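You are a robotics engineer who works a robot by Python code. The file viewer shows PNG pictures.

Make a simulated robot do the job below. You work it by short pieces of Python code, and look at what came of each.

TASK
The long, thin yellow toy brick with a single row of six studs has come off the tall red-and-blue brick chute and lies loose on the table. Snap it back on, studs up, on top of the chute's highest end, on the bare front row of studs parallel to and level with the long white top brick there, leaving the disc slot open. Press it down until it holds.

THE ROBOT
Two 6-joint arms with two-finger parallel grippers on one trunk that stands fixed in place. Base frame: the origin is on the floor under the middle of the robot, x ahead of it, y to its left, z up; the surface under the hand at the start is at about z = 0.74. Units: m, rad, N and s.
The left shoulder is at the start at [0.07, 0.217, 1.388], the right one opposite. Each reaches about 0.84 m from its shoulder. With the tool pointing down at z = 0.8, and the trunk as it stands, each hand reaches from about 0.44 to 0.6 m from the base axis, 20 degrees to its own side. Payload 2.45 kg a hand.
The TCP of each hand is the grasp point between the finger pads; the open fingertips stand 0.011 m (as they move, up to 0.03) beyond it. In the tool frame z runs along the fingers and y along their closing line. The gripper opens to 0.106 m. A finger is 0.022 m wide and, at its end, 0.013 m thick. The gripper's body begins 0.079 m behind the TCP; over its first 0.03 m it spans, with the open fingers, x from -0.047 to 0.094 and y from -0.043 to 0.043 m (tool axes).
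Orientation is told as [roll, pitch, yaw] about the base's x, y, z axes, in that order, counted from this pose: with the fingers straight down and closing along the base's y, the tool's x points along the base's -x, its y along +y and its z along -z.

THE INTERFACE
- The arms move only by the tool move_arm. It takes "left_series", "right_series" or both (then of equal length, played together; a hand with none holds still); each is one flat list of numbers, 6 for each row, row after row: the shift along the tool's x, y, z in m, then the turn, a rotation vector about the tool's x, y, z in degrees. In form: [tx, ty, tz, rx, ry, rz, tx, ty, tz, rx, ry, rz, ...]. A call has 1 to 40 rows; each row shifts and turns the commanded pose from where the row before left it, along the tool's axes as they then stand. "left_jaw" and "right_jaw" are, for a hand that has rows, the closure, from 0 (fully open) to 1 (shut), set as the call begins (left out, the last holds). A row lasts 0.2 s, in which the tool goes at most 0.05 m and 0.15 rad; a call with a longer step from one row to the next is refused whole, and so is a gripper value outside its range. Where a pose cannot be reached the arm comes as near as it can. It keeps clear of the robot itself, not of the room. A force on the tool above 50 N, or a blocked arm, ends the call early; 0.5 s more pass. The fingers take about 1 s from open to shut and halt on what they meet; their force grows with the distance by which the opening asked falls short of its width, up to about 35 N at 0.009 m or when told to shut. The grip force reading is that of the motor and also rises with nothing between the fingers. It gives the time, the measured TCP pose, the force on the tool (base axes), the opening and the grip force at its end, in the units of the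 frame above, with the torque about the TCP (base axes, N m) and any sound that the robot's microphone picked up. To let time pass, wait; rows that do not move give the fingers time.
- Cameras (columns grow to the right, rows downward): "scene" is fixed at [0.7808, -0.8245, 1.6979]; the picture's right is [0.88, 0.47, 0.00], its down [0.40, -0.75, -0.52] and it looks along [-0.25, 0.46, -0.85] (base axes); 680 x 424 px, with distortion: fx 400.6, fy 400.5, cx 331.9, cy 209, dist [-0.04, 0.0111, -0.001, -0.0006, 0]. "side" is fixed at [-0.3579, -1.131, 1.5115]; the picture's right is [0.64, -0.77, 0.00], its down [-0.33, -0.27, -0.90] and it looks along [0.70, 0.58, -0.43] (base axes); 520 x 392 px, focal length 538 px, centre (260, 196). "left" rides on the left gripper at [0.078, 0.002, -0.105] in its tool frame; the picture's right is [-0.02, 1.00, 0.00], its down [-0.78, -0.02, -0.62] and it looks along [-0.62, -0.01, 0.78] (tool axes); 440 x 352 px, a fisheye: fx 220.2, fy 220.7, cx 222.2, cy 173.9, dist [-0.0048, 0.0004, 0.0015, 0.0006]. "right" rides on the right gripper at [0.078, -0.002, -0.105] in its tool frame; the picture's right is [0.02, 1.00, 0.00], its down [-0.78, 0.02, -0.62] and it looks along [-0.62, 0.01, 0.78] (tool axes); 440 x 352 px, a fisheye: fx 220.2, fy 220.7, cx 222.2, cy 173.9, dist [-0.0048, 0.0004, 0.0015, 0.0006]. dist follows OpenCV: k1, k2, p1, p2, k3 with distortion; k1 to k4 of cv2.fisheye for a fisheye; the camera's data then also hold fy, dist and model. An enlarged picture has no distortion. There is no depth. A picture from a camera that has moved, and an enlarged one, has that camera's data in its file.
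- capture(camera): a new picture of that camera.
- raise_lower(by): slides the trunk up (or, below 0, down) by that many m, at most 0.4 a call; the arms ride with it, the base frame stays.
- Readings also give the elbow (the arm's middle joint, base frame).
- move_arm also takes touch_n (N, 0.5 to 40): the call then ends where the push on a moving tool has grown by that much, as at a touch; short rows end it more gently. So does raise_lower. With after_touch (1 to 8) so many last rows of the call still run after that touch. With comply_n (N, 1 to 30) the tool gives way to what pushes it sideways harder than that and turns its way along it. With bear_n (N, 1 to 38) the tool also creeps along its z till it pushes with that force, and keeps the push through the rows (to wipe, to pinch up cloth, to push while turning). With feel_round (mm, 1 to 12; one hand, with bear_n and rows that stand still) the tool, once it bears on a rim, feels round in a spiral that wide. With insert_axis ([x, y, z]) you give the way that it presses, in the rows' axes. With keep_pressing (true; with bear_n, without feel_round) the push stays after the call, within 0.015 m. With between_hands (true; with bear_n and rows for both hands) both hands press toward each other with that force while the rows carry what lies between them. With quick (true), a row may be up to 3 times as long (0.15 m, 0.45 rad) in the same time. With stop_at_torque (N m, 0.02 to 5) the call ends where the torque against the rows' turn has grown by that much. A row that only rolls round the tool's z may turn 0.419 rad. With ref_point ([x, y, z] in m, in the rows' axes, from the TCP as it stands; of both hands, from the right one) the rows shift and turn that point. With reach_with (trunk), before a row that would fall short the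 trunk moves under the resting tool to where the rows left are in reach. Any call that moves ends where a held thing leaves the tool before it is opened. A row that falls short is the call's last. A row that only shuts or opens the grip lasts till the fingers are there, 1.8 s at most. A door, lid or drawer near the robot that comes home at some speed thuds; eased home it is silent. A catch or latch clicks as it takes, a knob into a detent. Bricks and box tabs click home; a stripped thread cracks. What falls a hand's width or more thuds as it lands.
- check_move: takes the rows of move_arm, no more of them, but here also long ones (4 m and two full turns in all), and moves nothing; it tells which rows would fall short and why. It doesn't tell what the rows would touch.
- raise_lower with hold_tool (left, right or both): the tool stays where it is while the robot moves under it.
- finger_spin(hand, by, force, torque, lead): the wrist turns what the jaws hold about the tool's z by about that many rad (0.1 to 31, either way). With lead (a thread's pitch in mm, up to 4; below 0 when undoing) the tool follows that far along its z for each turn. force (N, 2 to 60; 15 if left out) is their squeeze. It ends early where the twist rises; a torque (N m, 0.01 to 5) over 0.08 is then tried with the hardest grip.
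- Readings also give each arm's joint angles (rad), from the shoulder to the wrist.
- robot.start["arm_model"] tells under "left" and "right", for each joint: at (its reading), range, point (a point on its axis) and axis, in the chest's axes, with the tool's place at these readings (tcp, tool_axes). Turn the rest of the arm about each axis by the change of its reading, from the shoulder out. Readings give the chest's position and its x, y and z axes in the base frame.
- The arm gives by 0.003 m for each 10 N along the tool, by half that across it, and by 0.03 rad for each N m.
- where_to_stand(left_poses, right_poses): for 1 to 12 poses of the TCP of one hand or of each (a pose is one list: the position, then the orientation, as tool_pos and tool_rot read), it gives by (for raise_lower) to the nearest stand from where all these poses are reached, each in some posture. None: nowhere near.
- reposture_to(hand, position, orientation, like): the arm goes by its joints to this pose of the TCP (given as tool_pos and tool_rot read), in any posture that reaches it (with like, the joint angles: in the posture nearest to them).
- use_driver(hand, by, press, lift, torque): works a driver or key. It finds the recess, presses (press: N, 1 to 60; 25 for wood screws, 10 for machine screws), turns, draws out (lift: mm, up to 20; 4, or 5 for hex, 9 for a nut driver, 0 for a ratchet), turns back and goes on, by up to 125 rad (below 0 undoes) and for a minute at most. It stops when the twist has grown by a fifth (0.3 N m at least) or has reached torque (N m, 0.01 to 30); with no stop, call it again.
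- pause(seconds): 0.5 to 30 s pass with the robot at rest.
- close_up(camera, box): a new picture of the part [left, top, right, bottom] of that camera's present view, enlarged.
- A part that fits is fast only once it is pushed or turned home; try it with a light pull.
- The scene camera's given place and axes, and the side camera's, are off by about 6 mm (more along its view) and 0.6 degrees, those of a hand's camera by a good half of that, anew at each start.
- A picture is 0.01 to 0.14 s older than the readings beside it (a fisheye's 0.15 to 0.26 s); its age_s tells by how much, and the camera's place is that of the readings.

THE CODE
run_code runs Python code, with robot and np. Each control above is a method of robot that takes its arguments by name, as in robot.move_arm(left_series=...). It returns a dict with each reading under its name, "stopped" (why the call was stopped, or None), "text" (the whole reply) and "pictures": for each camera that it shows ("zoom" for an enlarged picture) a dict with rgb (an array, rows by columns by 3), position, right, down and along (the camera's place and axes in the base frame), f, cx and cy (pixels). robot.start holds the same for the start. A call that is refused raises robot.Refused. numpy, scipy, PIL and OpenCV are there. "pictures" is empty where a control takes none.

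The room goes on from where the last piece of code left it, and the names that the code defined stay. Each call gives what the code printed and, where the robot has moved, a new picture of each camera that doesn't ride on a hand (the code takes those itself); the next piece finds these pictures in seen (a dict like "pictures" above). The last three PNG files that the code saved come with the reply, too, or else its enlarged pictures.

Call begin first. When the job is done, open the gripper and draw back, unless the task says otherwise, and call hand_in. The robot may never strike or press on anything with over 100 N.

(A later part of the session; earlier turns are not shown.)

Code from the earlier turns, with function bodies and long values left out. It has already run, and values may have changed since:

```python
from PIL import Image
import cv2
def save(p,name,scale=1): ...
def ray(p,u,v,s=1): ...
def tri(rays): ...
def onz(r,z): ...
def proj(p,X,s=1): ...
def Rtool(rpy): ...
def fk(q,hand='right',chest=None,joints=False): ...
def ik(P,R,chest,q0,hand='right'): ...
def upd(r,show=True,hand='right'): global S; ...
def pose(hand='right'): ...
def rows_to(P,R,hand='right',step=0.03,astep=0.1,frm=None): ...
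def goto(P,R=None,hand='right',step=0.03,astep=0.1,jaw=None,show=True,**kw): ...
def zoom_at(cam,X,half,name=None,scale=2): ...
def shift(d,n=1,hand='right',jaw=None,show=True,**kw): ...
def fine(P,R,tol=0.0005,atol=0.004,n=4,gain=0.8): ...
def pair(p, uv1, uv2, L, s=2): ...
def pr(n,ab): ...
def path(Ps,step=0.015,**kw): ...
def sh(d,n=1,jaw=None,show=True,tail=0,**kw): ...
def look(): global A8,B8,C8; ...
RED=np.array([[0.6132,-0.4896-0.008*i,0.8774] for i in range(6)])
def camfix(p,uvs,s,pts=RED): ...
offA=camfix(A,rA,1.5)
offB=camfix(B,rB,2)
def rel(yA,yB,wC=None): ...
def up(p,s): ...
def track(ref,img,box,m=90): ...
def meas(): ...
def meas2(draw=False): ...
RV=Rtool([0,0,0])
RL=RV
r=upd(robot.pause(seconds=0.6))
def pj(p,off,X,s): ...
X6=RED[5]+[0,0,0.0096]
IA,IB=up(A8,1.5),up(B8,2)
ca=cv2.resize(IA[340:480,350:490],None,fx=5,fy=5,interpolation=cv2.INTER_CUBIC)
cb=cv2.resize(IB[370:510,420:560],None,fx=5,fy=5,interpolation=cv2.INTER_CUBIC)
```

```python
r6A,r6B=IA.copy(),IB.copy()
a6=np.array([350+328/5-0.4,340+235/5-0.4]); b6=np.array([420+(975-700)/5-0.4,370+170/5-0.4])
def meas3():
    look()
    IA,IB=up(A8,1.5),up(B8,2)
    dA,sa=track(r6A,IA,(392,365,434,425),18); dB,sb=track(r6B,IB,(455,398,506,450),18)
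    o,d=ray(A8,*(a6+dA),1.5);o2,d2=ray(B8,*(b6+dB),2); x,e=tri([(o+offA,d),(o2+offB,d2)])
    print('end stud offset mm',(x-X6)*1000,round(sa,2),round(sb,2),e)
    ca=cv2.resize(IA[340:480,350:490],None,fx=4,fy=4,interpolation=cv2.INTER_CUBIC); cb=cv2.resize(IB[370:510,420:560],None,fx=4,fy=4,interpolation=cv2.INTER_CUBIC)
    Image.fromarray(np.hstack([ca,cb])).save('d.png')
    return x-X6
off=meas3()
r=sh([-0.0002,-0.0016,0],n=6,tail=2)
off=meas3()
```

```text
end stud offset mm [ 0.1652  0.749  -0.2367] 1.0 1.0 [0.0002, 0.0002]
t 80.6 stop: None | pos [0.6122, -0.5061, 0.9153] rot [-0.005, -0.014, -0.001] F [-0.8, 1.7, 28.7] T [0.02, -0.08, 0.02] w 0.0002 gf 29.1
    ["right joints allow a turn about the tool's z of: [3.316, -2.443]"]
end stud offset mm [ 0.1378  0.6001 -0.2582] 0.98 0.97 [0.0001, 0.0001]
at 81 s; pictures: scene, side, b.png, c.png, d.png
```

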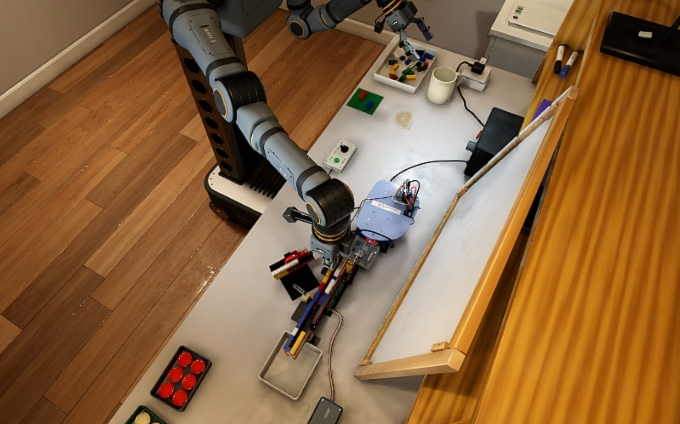

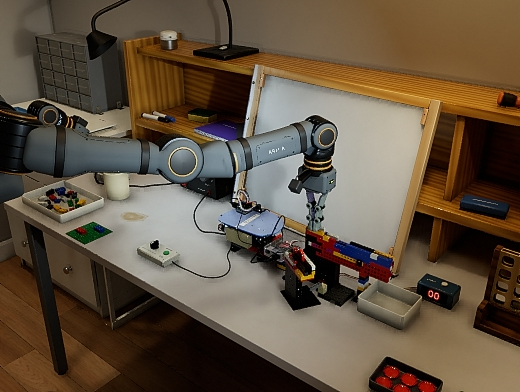

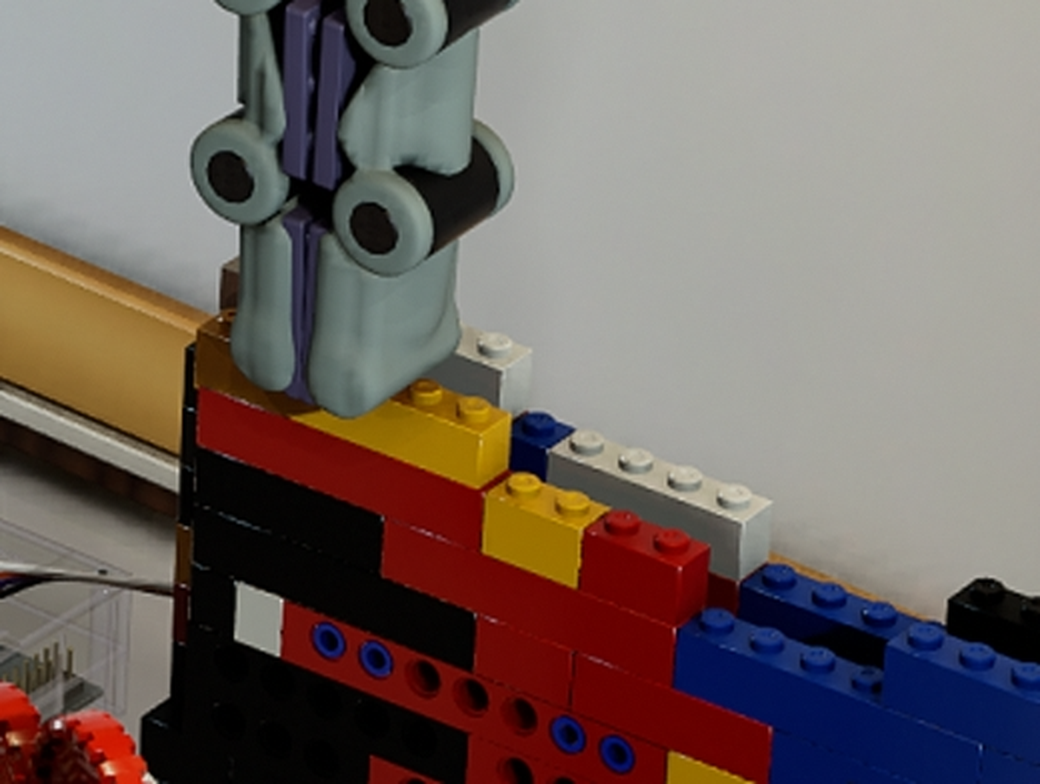

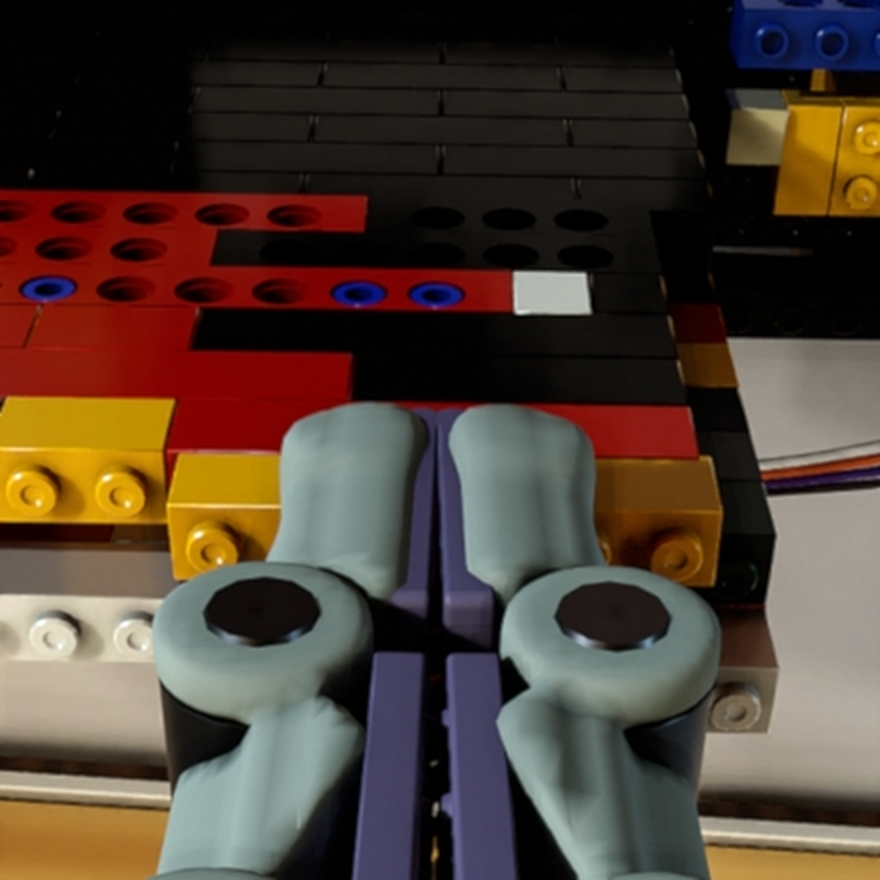

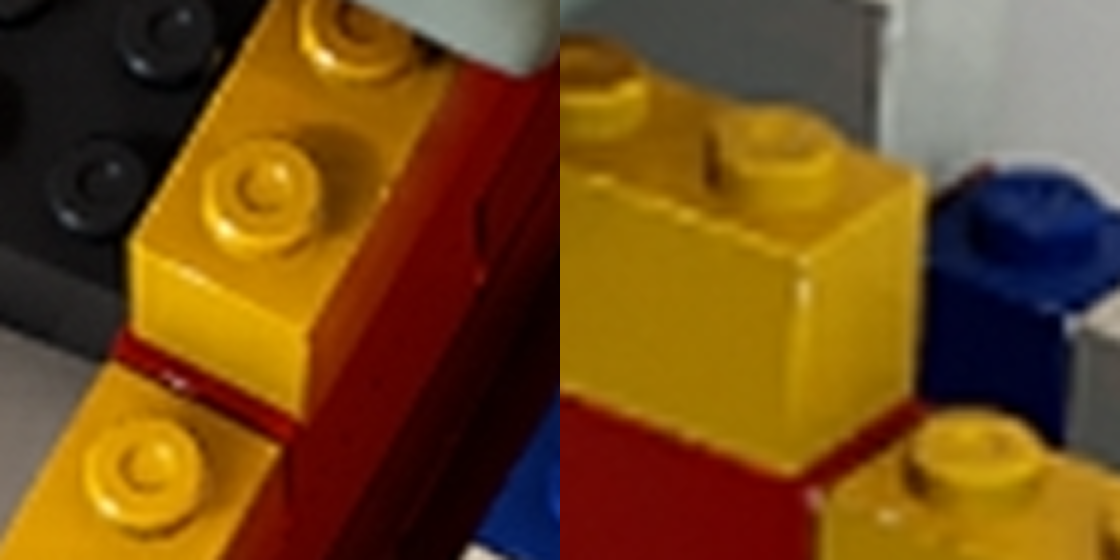

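```python
r=sh([0,-0.002,0],n=6,tail=2)
off=meas3()
```

```text
t 82.3 stop: None | pos [0.6134, -0.5074, 0.9147] rot [-0.002, -0.011, -0.003] F [-1.3, 1.2, 29.9] T [0.04, -0.03, 0.01] w 0.0002 gf 29.3
    ["right joints allow a turn about the tool's z of: [3.316, -2.443]"]
end stud offset mm [ 0.4988 -0.4932 -0.315 ] 0.99 0.84 [0.0001, 0.0001]
at 82 s; pictures: scene, side, b.png, c.png, d.png
```

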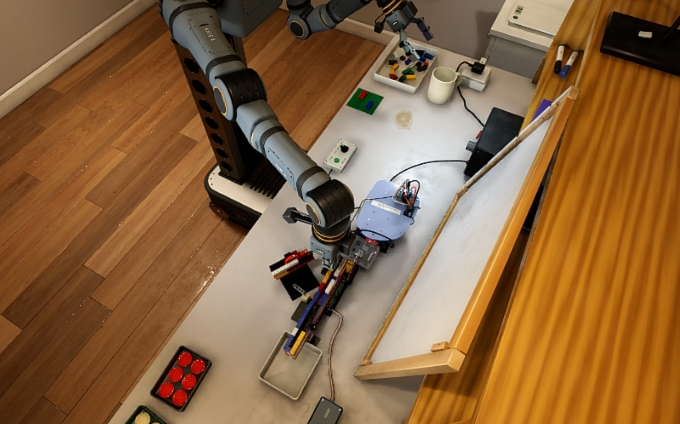

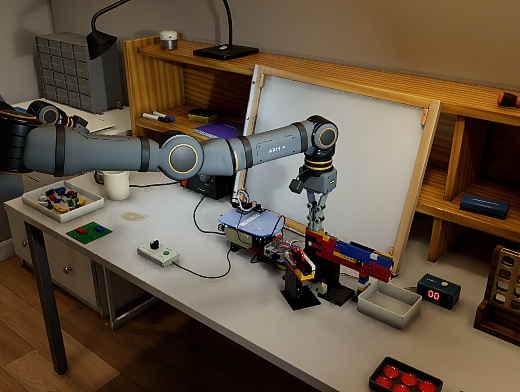

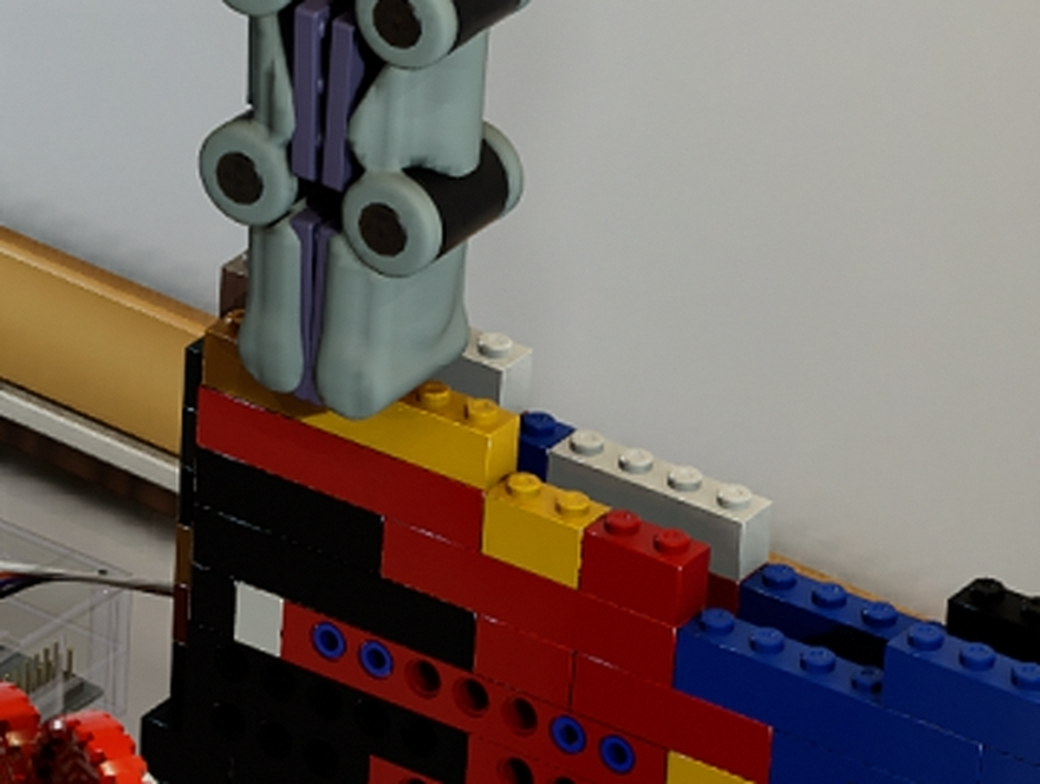

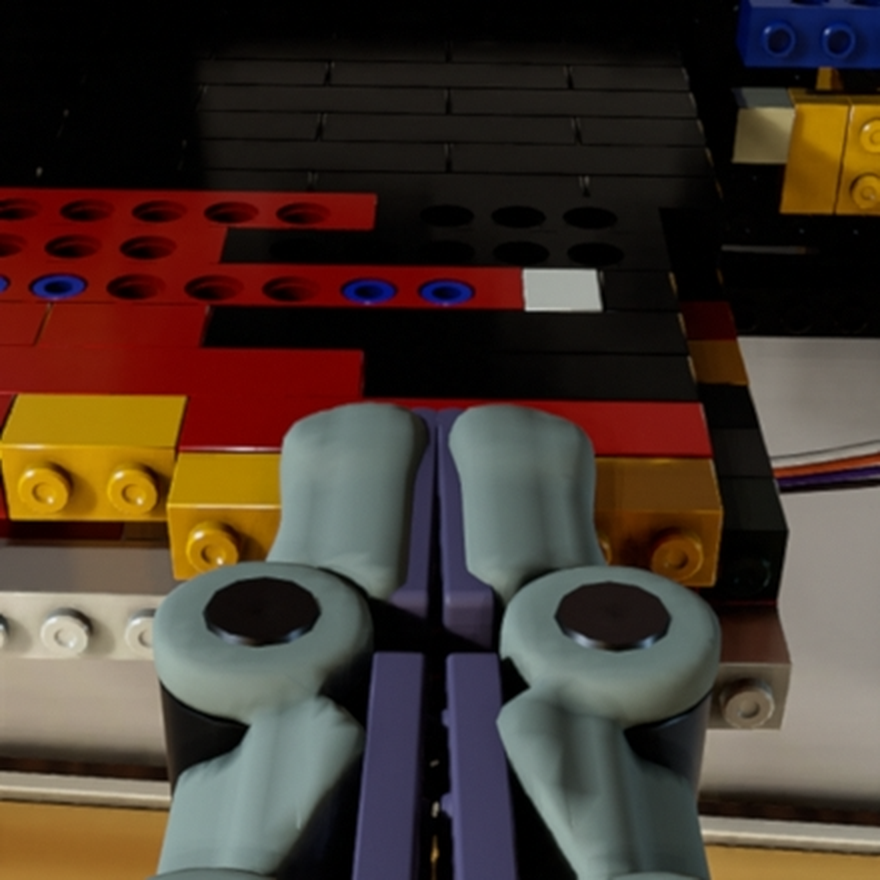

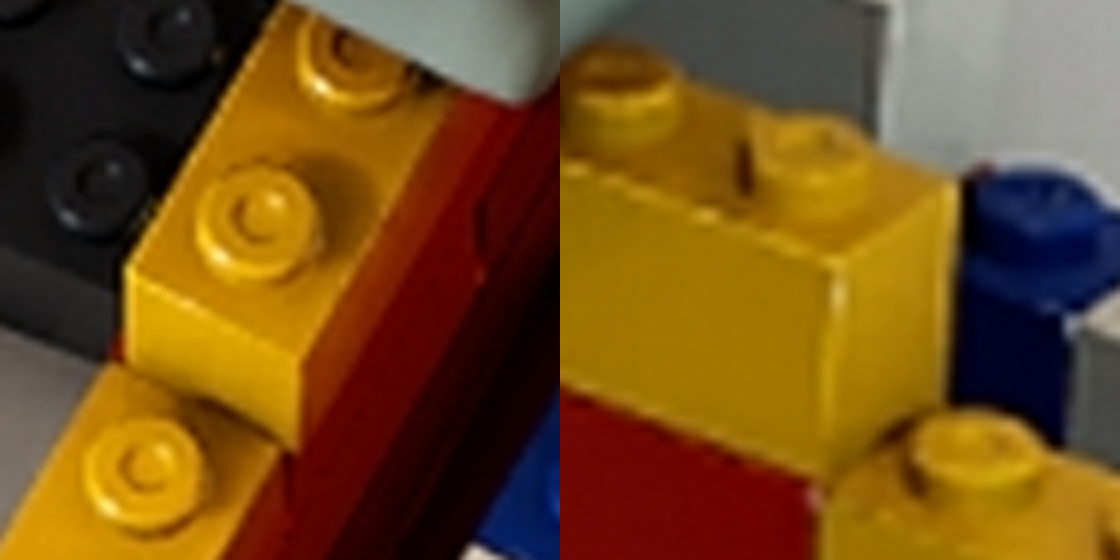

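```python
r=sh([-0.0012,0,0],n=4,tail=2)
off=meas3()
r=upd(robot.move_arm(right_series=[0]*6*10,bear_n=37))
off=meas3()
```

```text
t 83.6 stop: None | pos [0.613, -0.5077, 0.9147] rot [-0.004, -0.018, -0.005] F [1.4, 0.8, 29.6] T [0.02, -0.16, 0.01] w 0.0002 gf 28.9
    ["right joints allow a turn about the tool's z of: [3.316, -2.443]"]
end stud offset mm [ 0.3609 -0.9343 -0.2832] 0.99 0.84 [0.0001, 0.0001]
t 85.8 stop: None | pos [0.612, -0.506, 0.9159] rot [-0.01, -0.02, -0.004] F [-0.4, -0.1, 36.9] T [-0.01, -0.11, 0.02] w 0.0002 gf 28.9
    ["right joints allow a turn about the tool's z of: [3.316, -2.443]"]
end stud offset mm [-0.6621 -1.0482 -0.4285] 0.98 0.86 [0.0001, 0.0001]
at 86 s; pictures: scene, side, b.png, c.png, d.png
```

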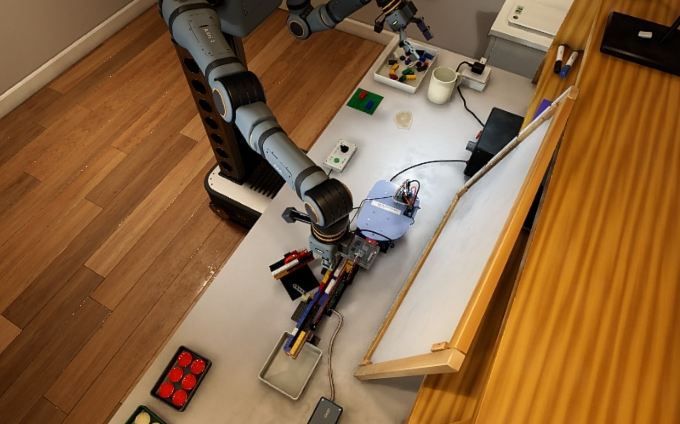

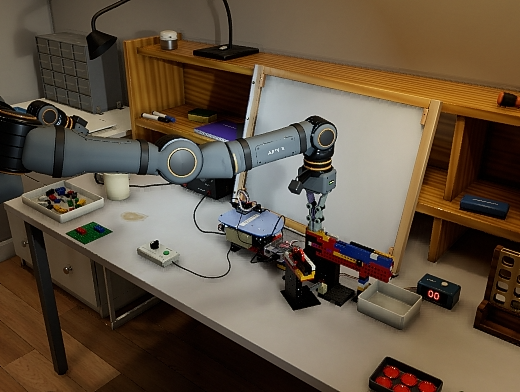

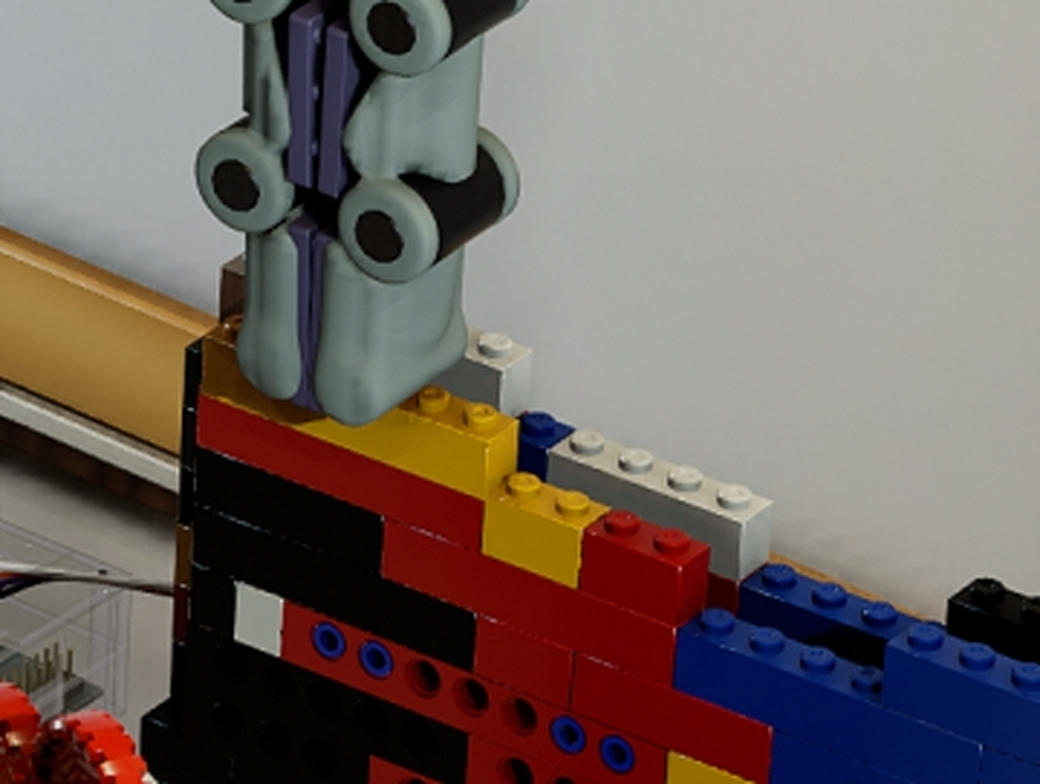

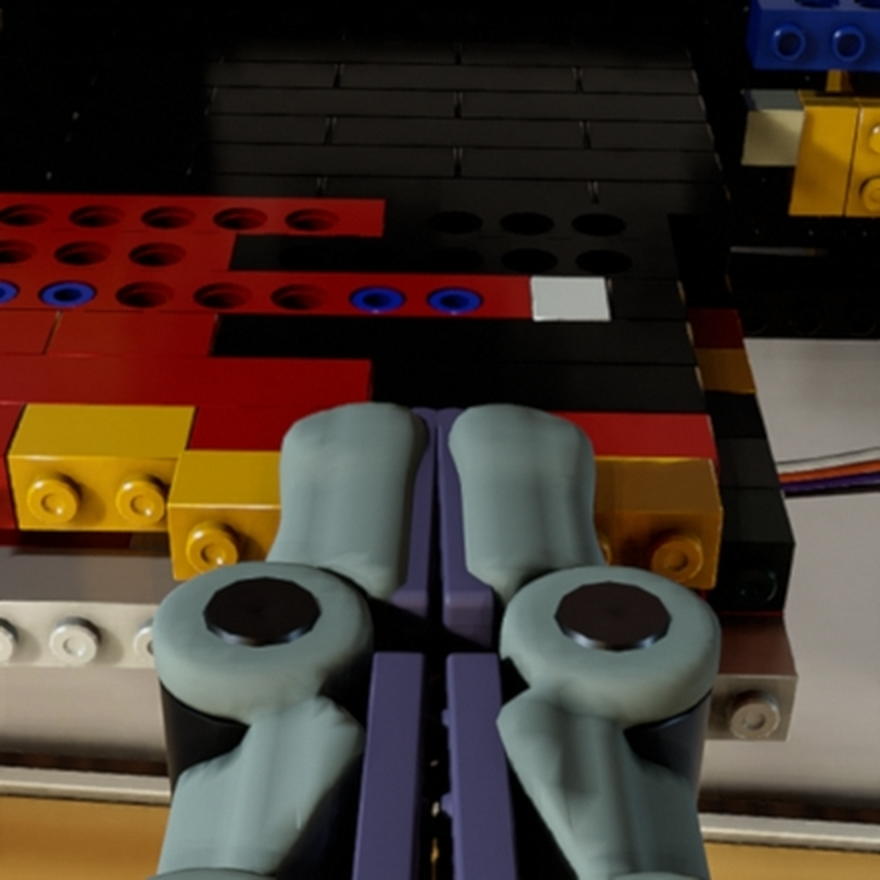

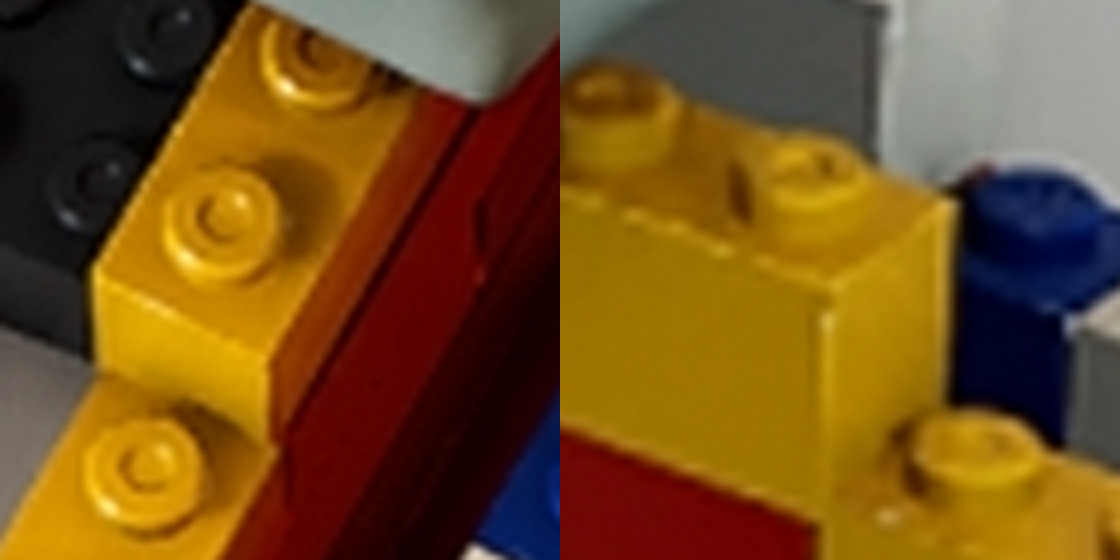

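```python
def mv(d,rot=(0,0,0),n=4,tail=2,**kw):
    # base-axes shift and turn (rad) about the fingertip
    row=list(RV.T@np.array(d,float)/n)+list(np.degrees(RV.T@np.array(rot,float))/n)
    return upd(robot.move_arm(right_series=[float(x) for x in row]*n+[0]*6*tail,ref_point=[0,0,0.029],**kw))
tgt=np.array([0.0,-0.00045,0])   # y bias of this measure, from the flush edges in the hand picture
r=mv([0.0008,0.0008,0],rot=(0.008,0.018,0.002),n=6)
off=meas3()
for i in range(4):
    e=off-tgt
    if abs(e[0])<0.0002 and abs(e[1])<0.0002: break
    r=mv([-e[0]*0.8,-e[1]*0.8,0],n=2)
    off=meas3()
```

```text
t 87.7 stop: None | pos [0.6131, -0.5076, 0.9146] rot [0.0, -0.006, -0.006] F [-1.3, 0.4, 36.7] T [0.0, -0.07, 0.05] w 0.0002 gf 29.5
    ["right joints allow a turn about the tool's z of: [3.491, -2.443]"]
end stud offset mm [-0.2281 -1.3501 -0.4002] 0.98 0.84 [0.0001, 0.0001]
t 88.6 stop: None | pos [0.6134, -0.5075, 0.9146] rot [0.0, -0.006, -0.006] F [-0.6, -1.1, 37.7] T [-0.02, -0.15, 0.01] w 0.0002 gf 28.9
    ["right joints allow a turn about the tool's z of: [3.491, -2.443]"]
end stud offset mm [ 0.0846 -1.2993 -0.4135] 0.98 0.83 [0.0002, 0.0002]
t 89.5 stop: None | pos [0.6135, -0.5071, 0.9146] rot [-0.002, -0.006, -0.006] F [-0.4, -1.8, 37.9] T [-0.01, -0.09, -0.01] w 0.0002 gf 28.8
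    ["right joints allow a turn about the tool's z of: [3.491, -2.443]"]
end stud offset mm [ 0.2338 -0.934  -0.415 ] 0.99 0.85 [0.0001, 0.0001]
t 90.4 stop: None | pos [0.6138, -0.506, 0.9149] rot [-0.002, -0.006, -0.006] F [-0.6, -0.5, 38.3] T [-0.04, -0.13, -0.04] w 0.0002 gf 29.7
    ["right joints allow a turn about the tool's z of: [3.491, -2.443]"]
end stud offset mm [ 0.4373 -0.6048 -0.4181] 0.98 0.84 [0.0001, 0.0001]
t 91.3 stop: None | pos [0.614, -0.5057, 0.9149] rot [-0.002, -0.006, -0.006] F [-0.2, -1.8, 37.3] T [-0.07, -0.13, 0.01] w 0.0002 gf 29.4
    ["right joints allow a turn about the tool's z of: [3.491, -2.443]"]
end stud offset mm [ 0.6073 -0.3158 -0.4477] 0.98 0.86 [0.0001, 0.0001]
at 91 s; pictures: scene, side, b.png, c.png, d.png
```

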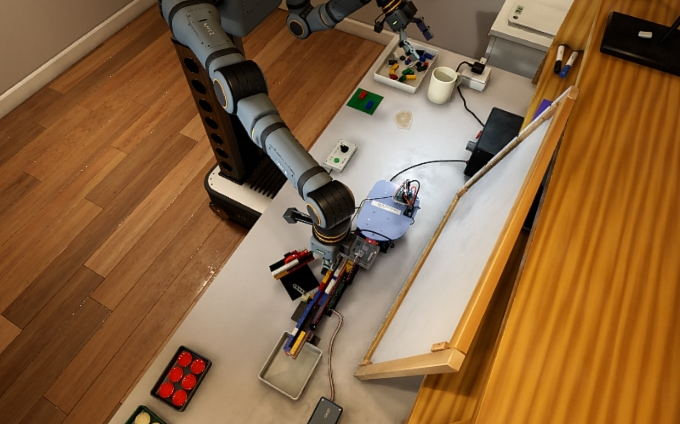

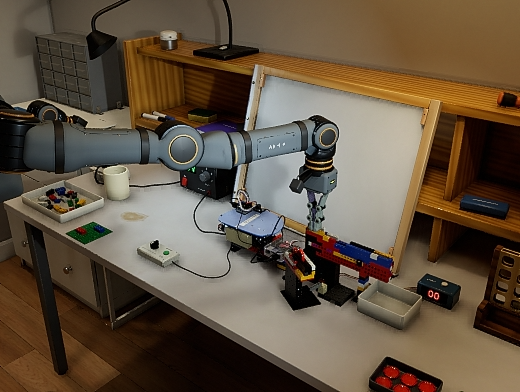

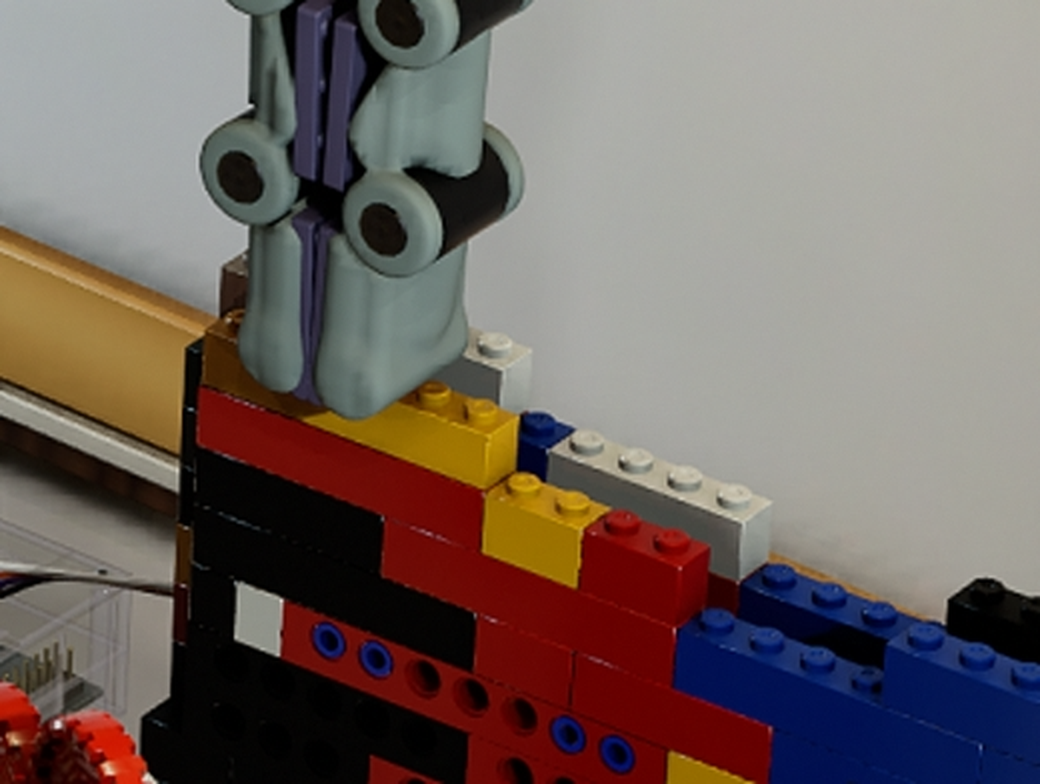

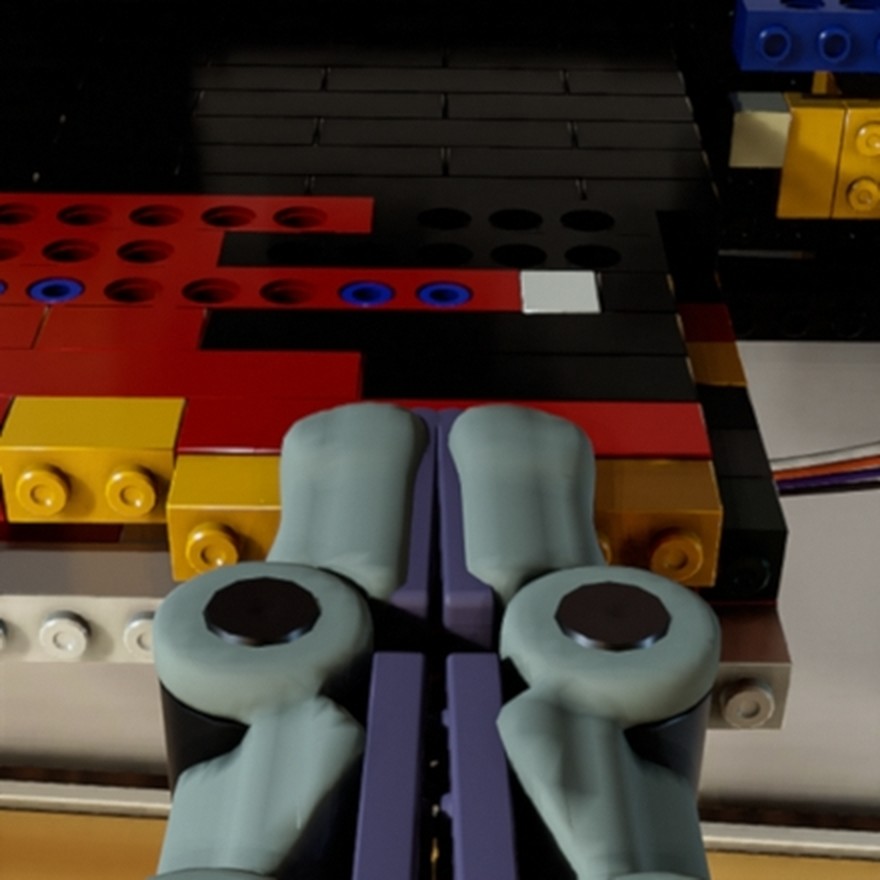

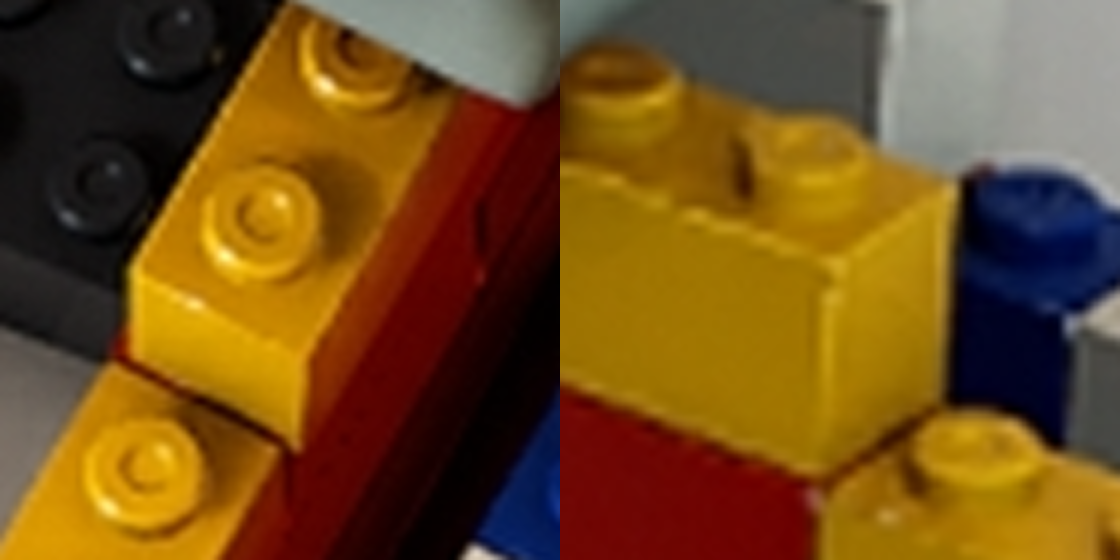

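```python
r=mv([0.0005,0.0005,0.016],rot=(-0.008,-0.014,0),n=8)
off=meas3()
r=mv([0,0,0.005],n=5)
off=meas3()
r=mv([0,0,0.008],n=4)
off=meas3()
print(r.keys())
```

```text
t 93.5 stop: None | pos [0.6132, -0.5055, 0.9169] rot [-0.002, -0.008, -0.003] F [1.3, -1.8, 10.4] T [-0.05, -0.06, 0.02] w 0.0002 gf 29.1
    ["right joints allow a turn about the tool's z of: [3.316, -2.443]"]
end stud offset mm [ 0.3929 -0.1771  0.0042] 0.98 0.87 [0.0002, 0.0002]
t 95.3 stop: None | pos [0.6108, -0.5046, 0.917] rot [0.002, 0.001, -0.003] F [0.0, 0.6, 3.0] T [0.01, 0.01, -0.02] w 0.0002 gf 29.2
    ["right joints allow a turn about the tool's z of: [3.316, -2.443]"]
end stud offset mm [-0.7959  0.6155  0.2709] 0.99 0.93 [0.0003, 0.0003]
t 96.5 stop: None | pos [0.6133, -0.5073, 0.9233] rot [0.002, 0.001, -0.003] F [0.0, -0.4, 0.3] T [0.02, 0.0, 0.0] w 0.0002 gf 27.0
    ["right joints allow a turn about the tool's z of: [3.316, -2.443]"]
end stud offset mm [-0.2937  0.2932  0.6441] 0.99 0.96 [0.0002, 0.0002]
dict_keys(['stopped', 'text', 'time_s', 'left_tool_pos', 'left_tool_rot', 'left_contact_force', 'left_mean force', 'left_ft_torque', 'left_grip_width', 'left_grip_force', 'left_joint angles', 'left_elbow', 'right_tool_pos', 'right_tool_rot', 'right_contact_force', 'right_mean force', 'right_ft_torque', 'right_grip_width', 'right_grip_force', 'right_joint angles', 'right_elbow', "right joints allow a turn about the tool's z of", 'trunk travel left (down, up)', 'chest position', 'chest axes', 'pictures'])
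at 97 s; pictures: scene, side, b.png, c.png, d.png
```

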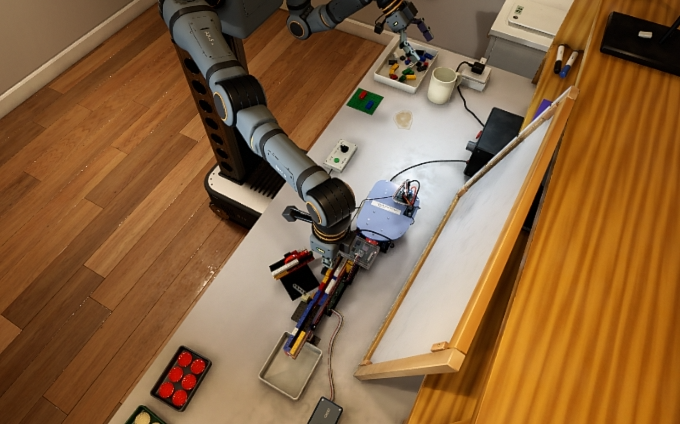

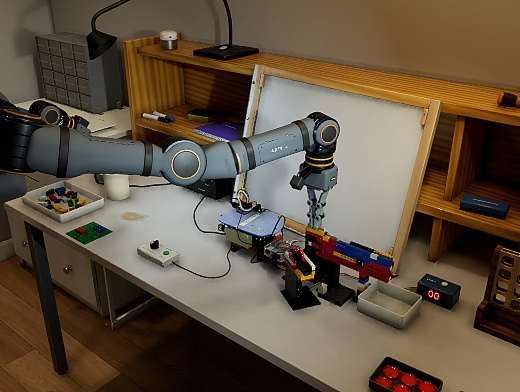

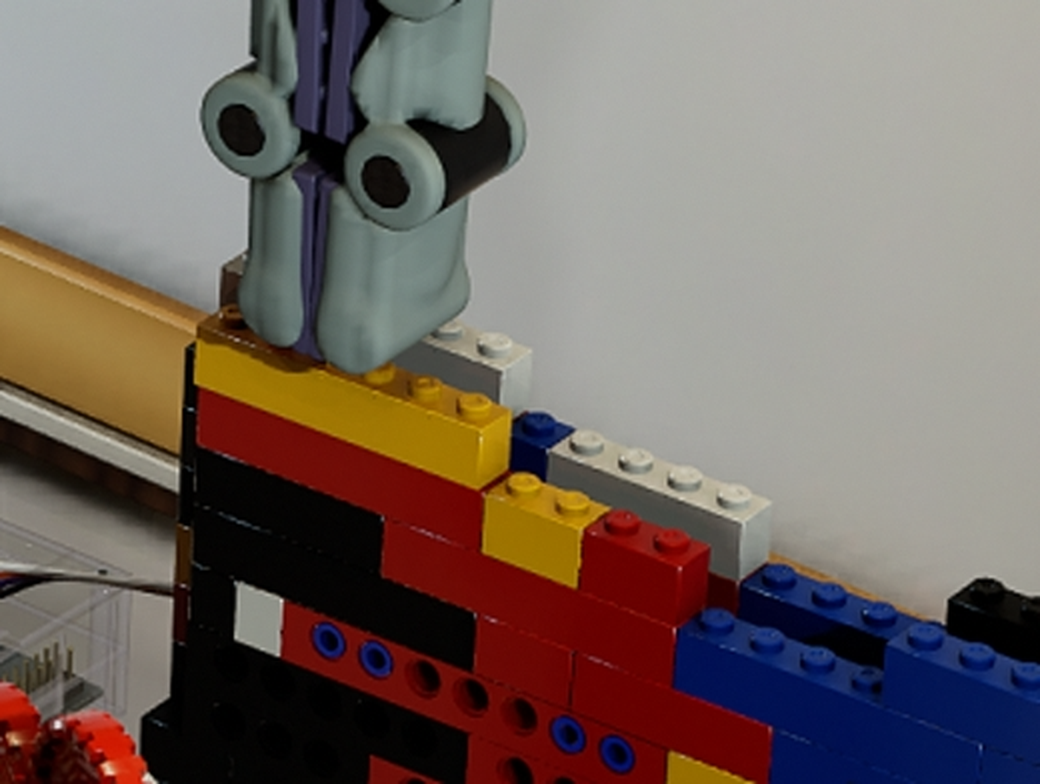

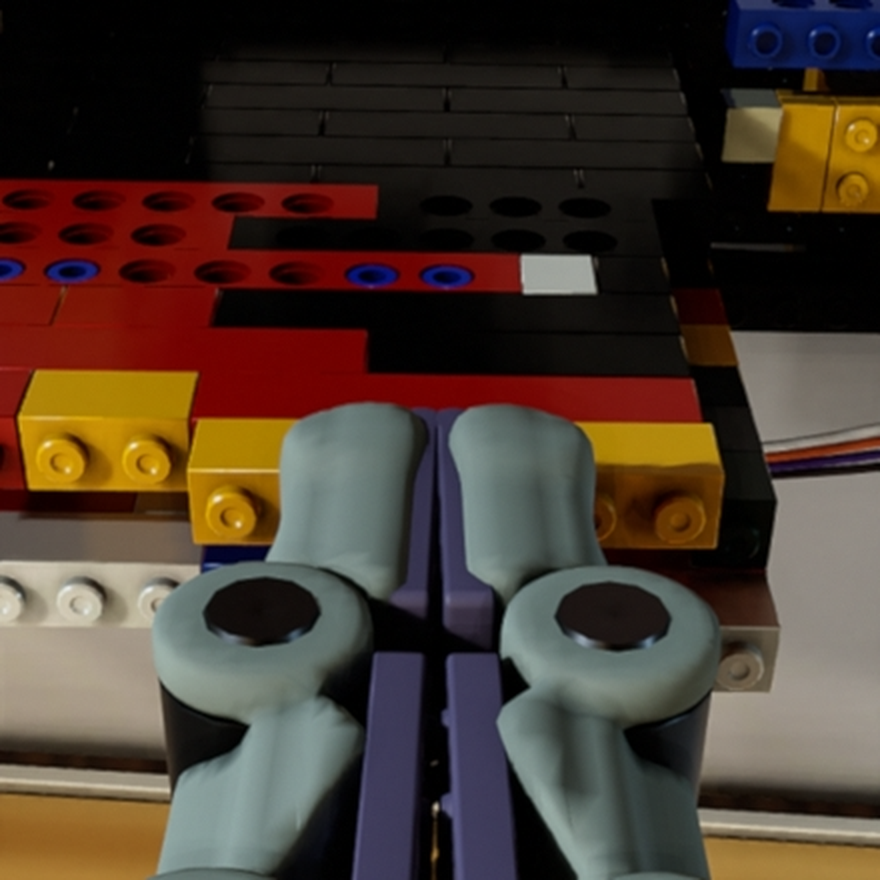

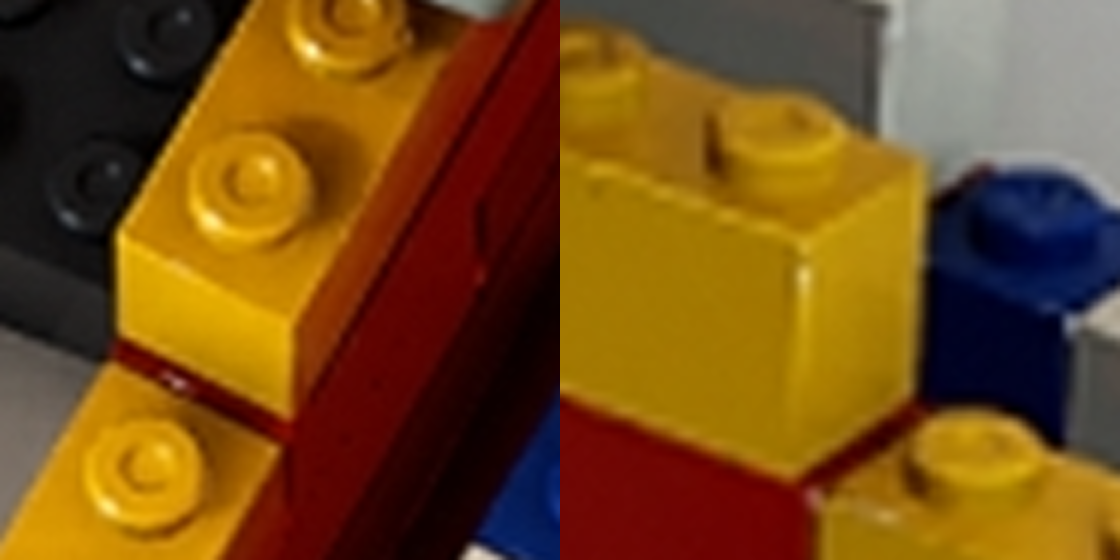

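```python
r=mv([0,0.0005,-0.010],n=12,tail=0,touch_n=3)
off=meas3()
r=mv([0,0.0035,0],n=7,tail=2,touch_n=4)
print(r['right_mean force'])
look()
```

```text
t 99.5 stop: stopped in row 12 (right hand): the force on the tool changed by as much as was asked; the commanded pose now lies on the row's line, as far along as the tool got | pos [0.6131, -0.5053, 0.9158] rot [0.002, 0.001, -0.003] F [-1.1, 0.2, 2.1] T [-0.04, 0.01, 0.03] w 0.0002 gf 28.5
    ["right joints allow a turn about the tool's z of: [3.316, -2.443]", "stopped in row 12 (right hand): the force on the tool changed by as much as was asked; the commanded pose now lies on the row's line, as far along as the tool got"]
end stud offset mm [-0.1107  0.7785  0.4062] 0.97 0.96 [0.0002, 0.0002]
t 101.4 stop: None | pos [0.6126, -0.5027, 0.9171] rot [0.002, 0.003, -0.003] F [-0.5, -0.1, 0.7] T [0.01, 0.03, -0.02] w 0.0002 gf 29.2
    ["right joints allow a turn about the tool's z of: [3.316, -2.443]"]
[-0.07, -0.69, 2.09]
at 101 s; pictures: scene, side, a.png, b.png, c.png
```

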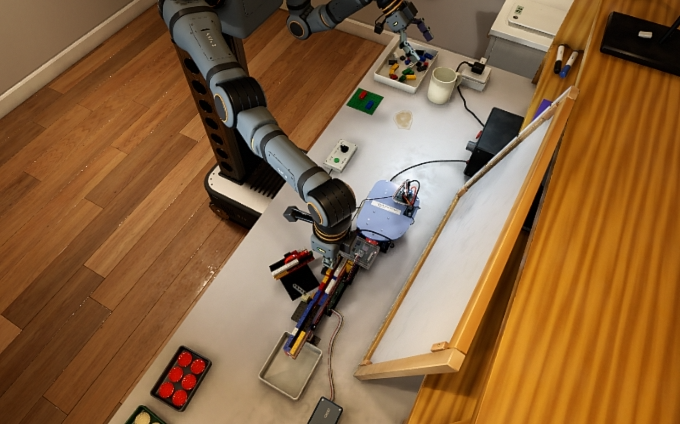

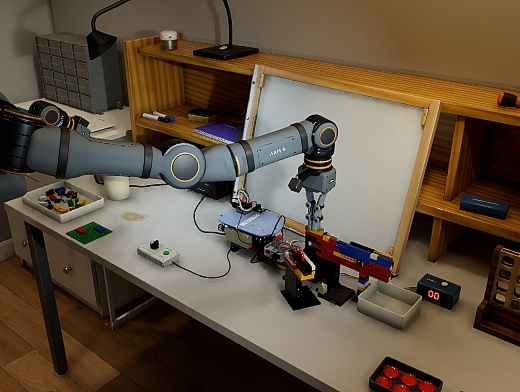

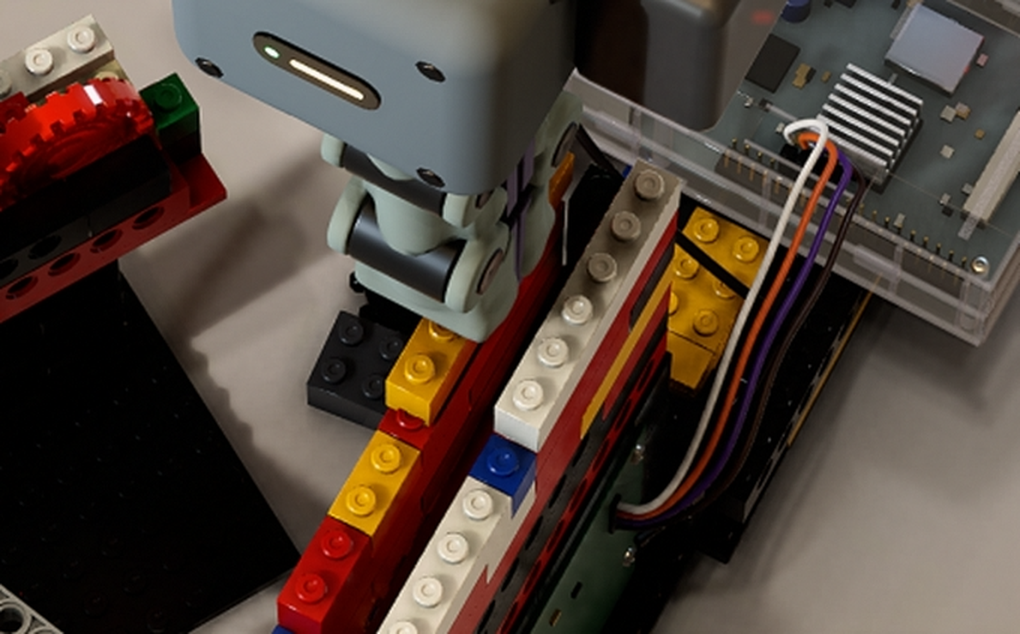

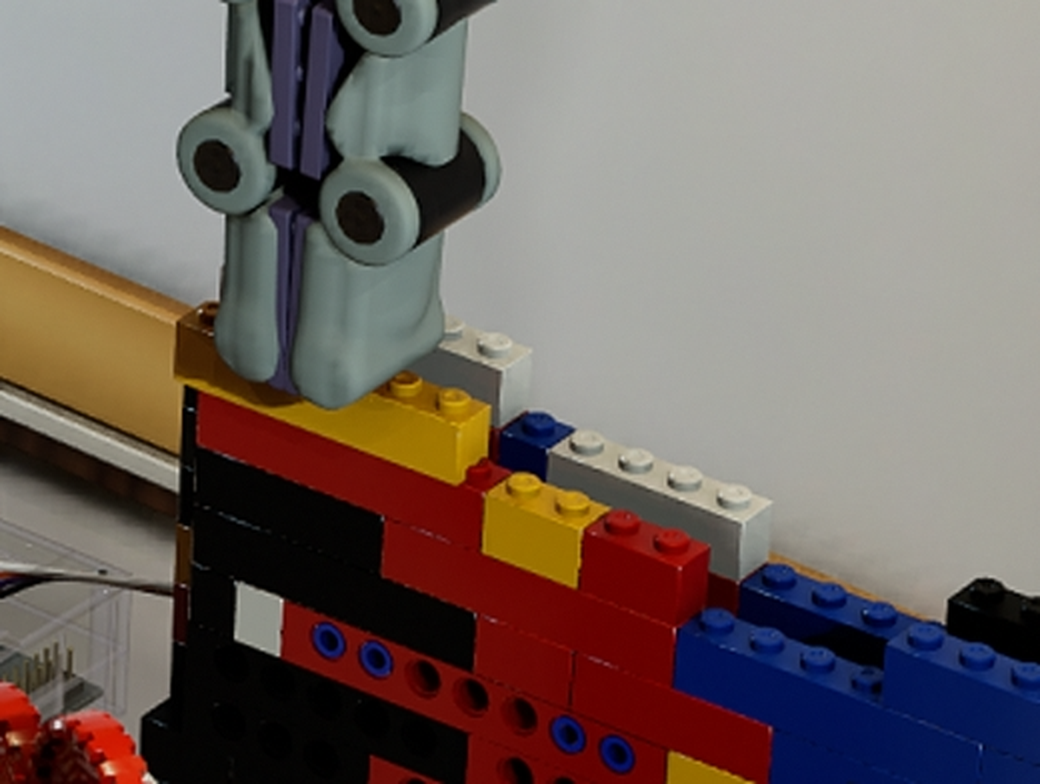

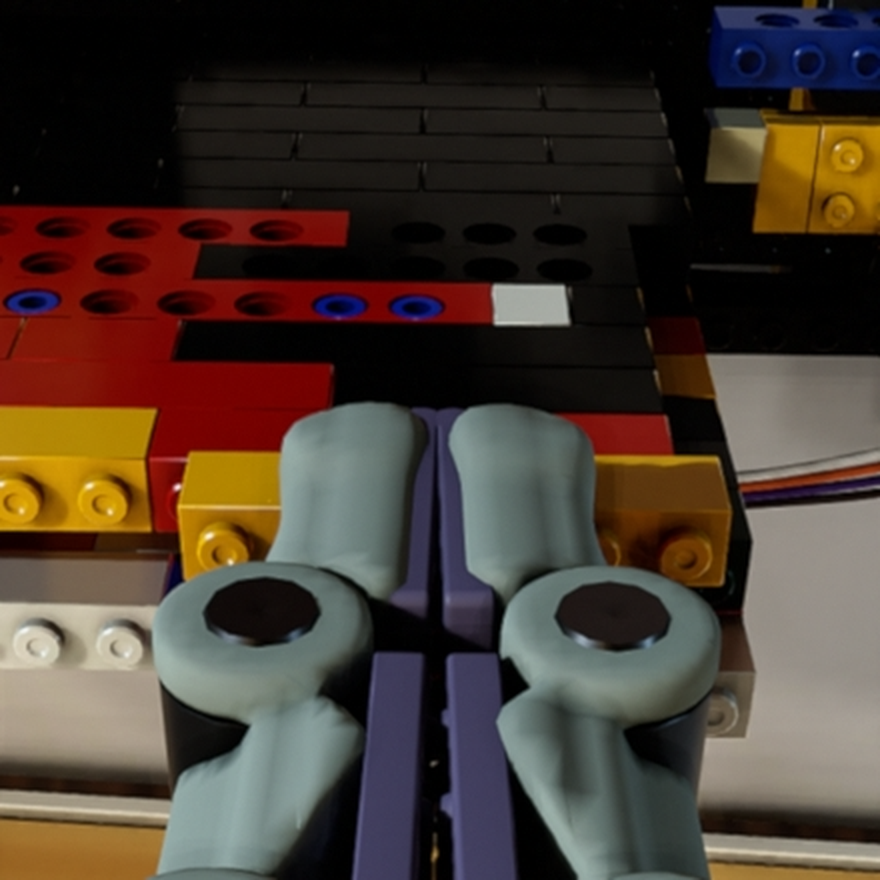

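```python
def track2(ref,img,box,pred,m=16):
    l,t,r_,b=box; T=ref[t:b,l:r_]; px,py=np.round(pred).astype(int)
    I=img[t+py-m:b+py+m,l+px-m:r_+px+m]; M=cv2.matchTemplate(I.astype(np.float32),T.astype(np.float32),cv2.TM_CCOEFF_NORMED)
    M=cv2.resize(M,None,fx=5,fy=5,interpolation=cv2.INTER_CUBIC); _,mx,_,(x,y)=cv2.minMaxLoc(M)
    return np.array([(x-2)/5-m+px,(y-2)/5-m+py]),mx
def meas4(k):
    look()
    IA,IB=up(A8,1.5),up(B8,2); Xk=X6+[0,0.008*k,0]
    pa=pj(A8,offA,Xk,1.5)-a6; pb=pj(B8,offB,Xk,2)-b6
    dA,sa=track2(r6A,IA,(395,367,432,420),pa); dB,sb=track2(r6B,IB,(455,400,500,450),pb)
    o,d=ray(A8,*(a6+dA),1.5);o2,d2=ray(B8,*(b6+dB),2); x,e=tri([(o+offA,d),(o2+offB,d2)])
    res=x-Xk+[0,0.00045,0]
    print('offset from place',k,'mm',res*1000,round(sa,2),round(sb,2),e)
    return res
r=mv([0.0007,0.0035,-0.001],n=7,tail=2,touch_n=8)
off=meas4(1)
```

```text
t 103.4 stop: None | pos [0.6135, -0.5002, 0.916] rot [0.0, 0.001, -0.003] F [-0.6, -0.8, 1.8] T [-0.04, 0.03, 0.02] w 0.0002 gf 28.7
    ["right joints allow a turn about the tool's z of: [3.316, -2.443]", 'heard: snap']
offset from place 1 mm [-0.0736 -0.0061  0.7598] 0.99 0.96 [0.0002, 0.0002]
at 103 s; pictures: scene, side, a.png, b.png, c.png
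```

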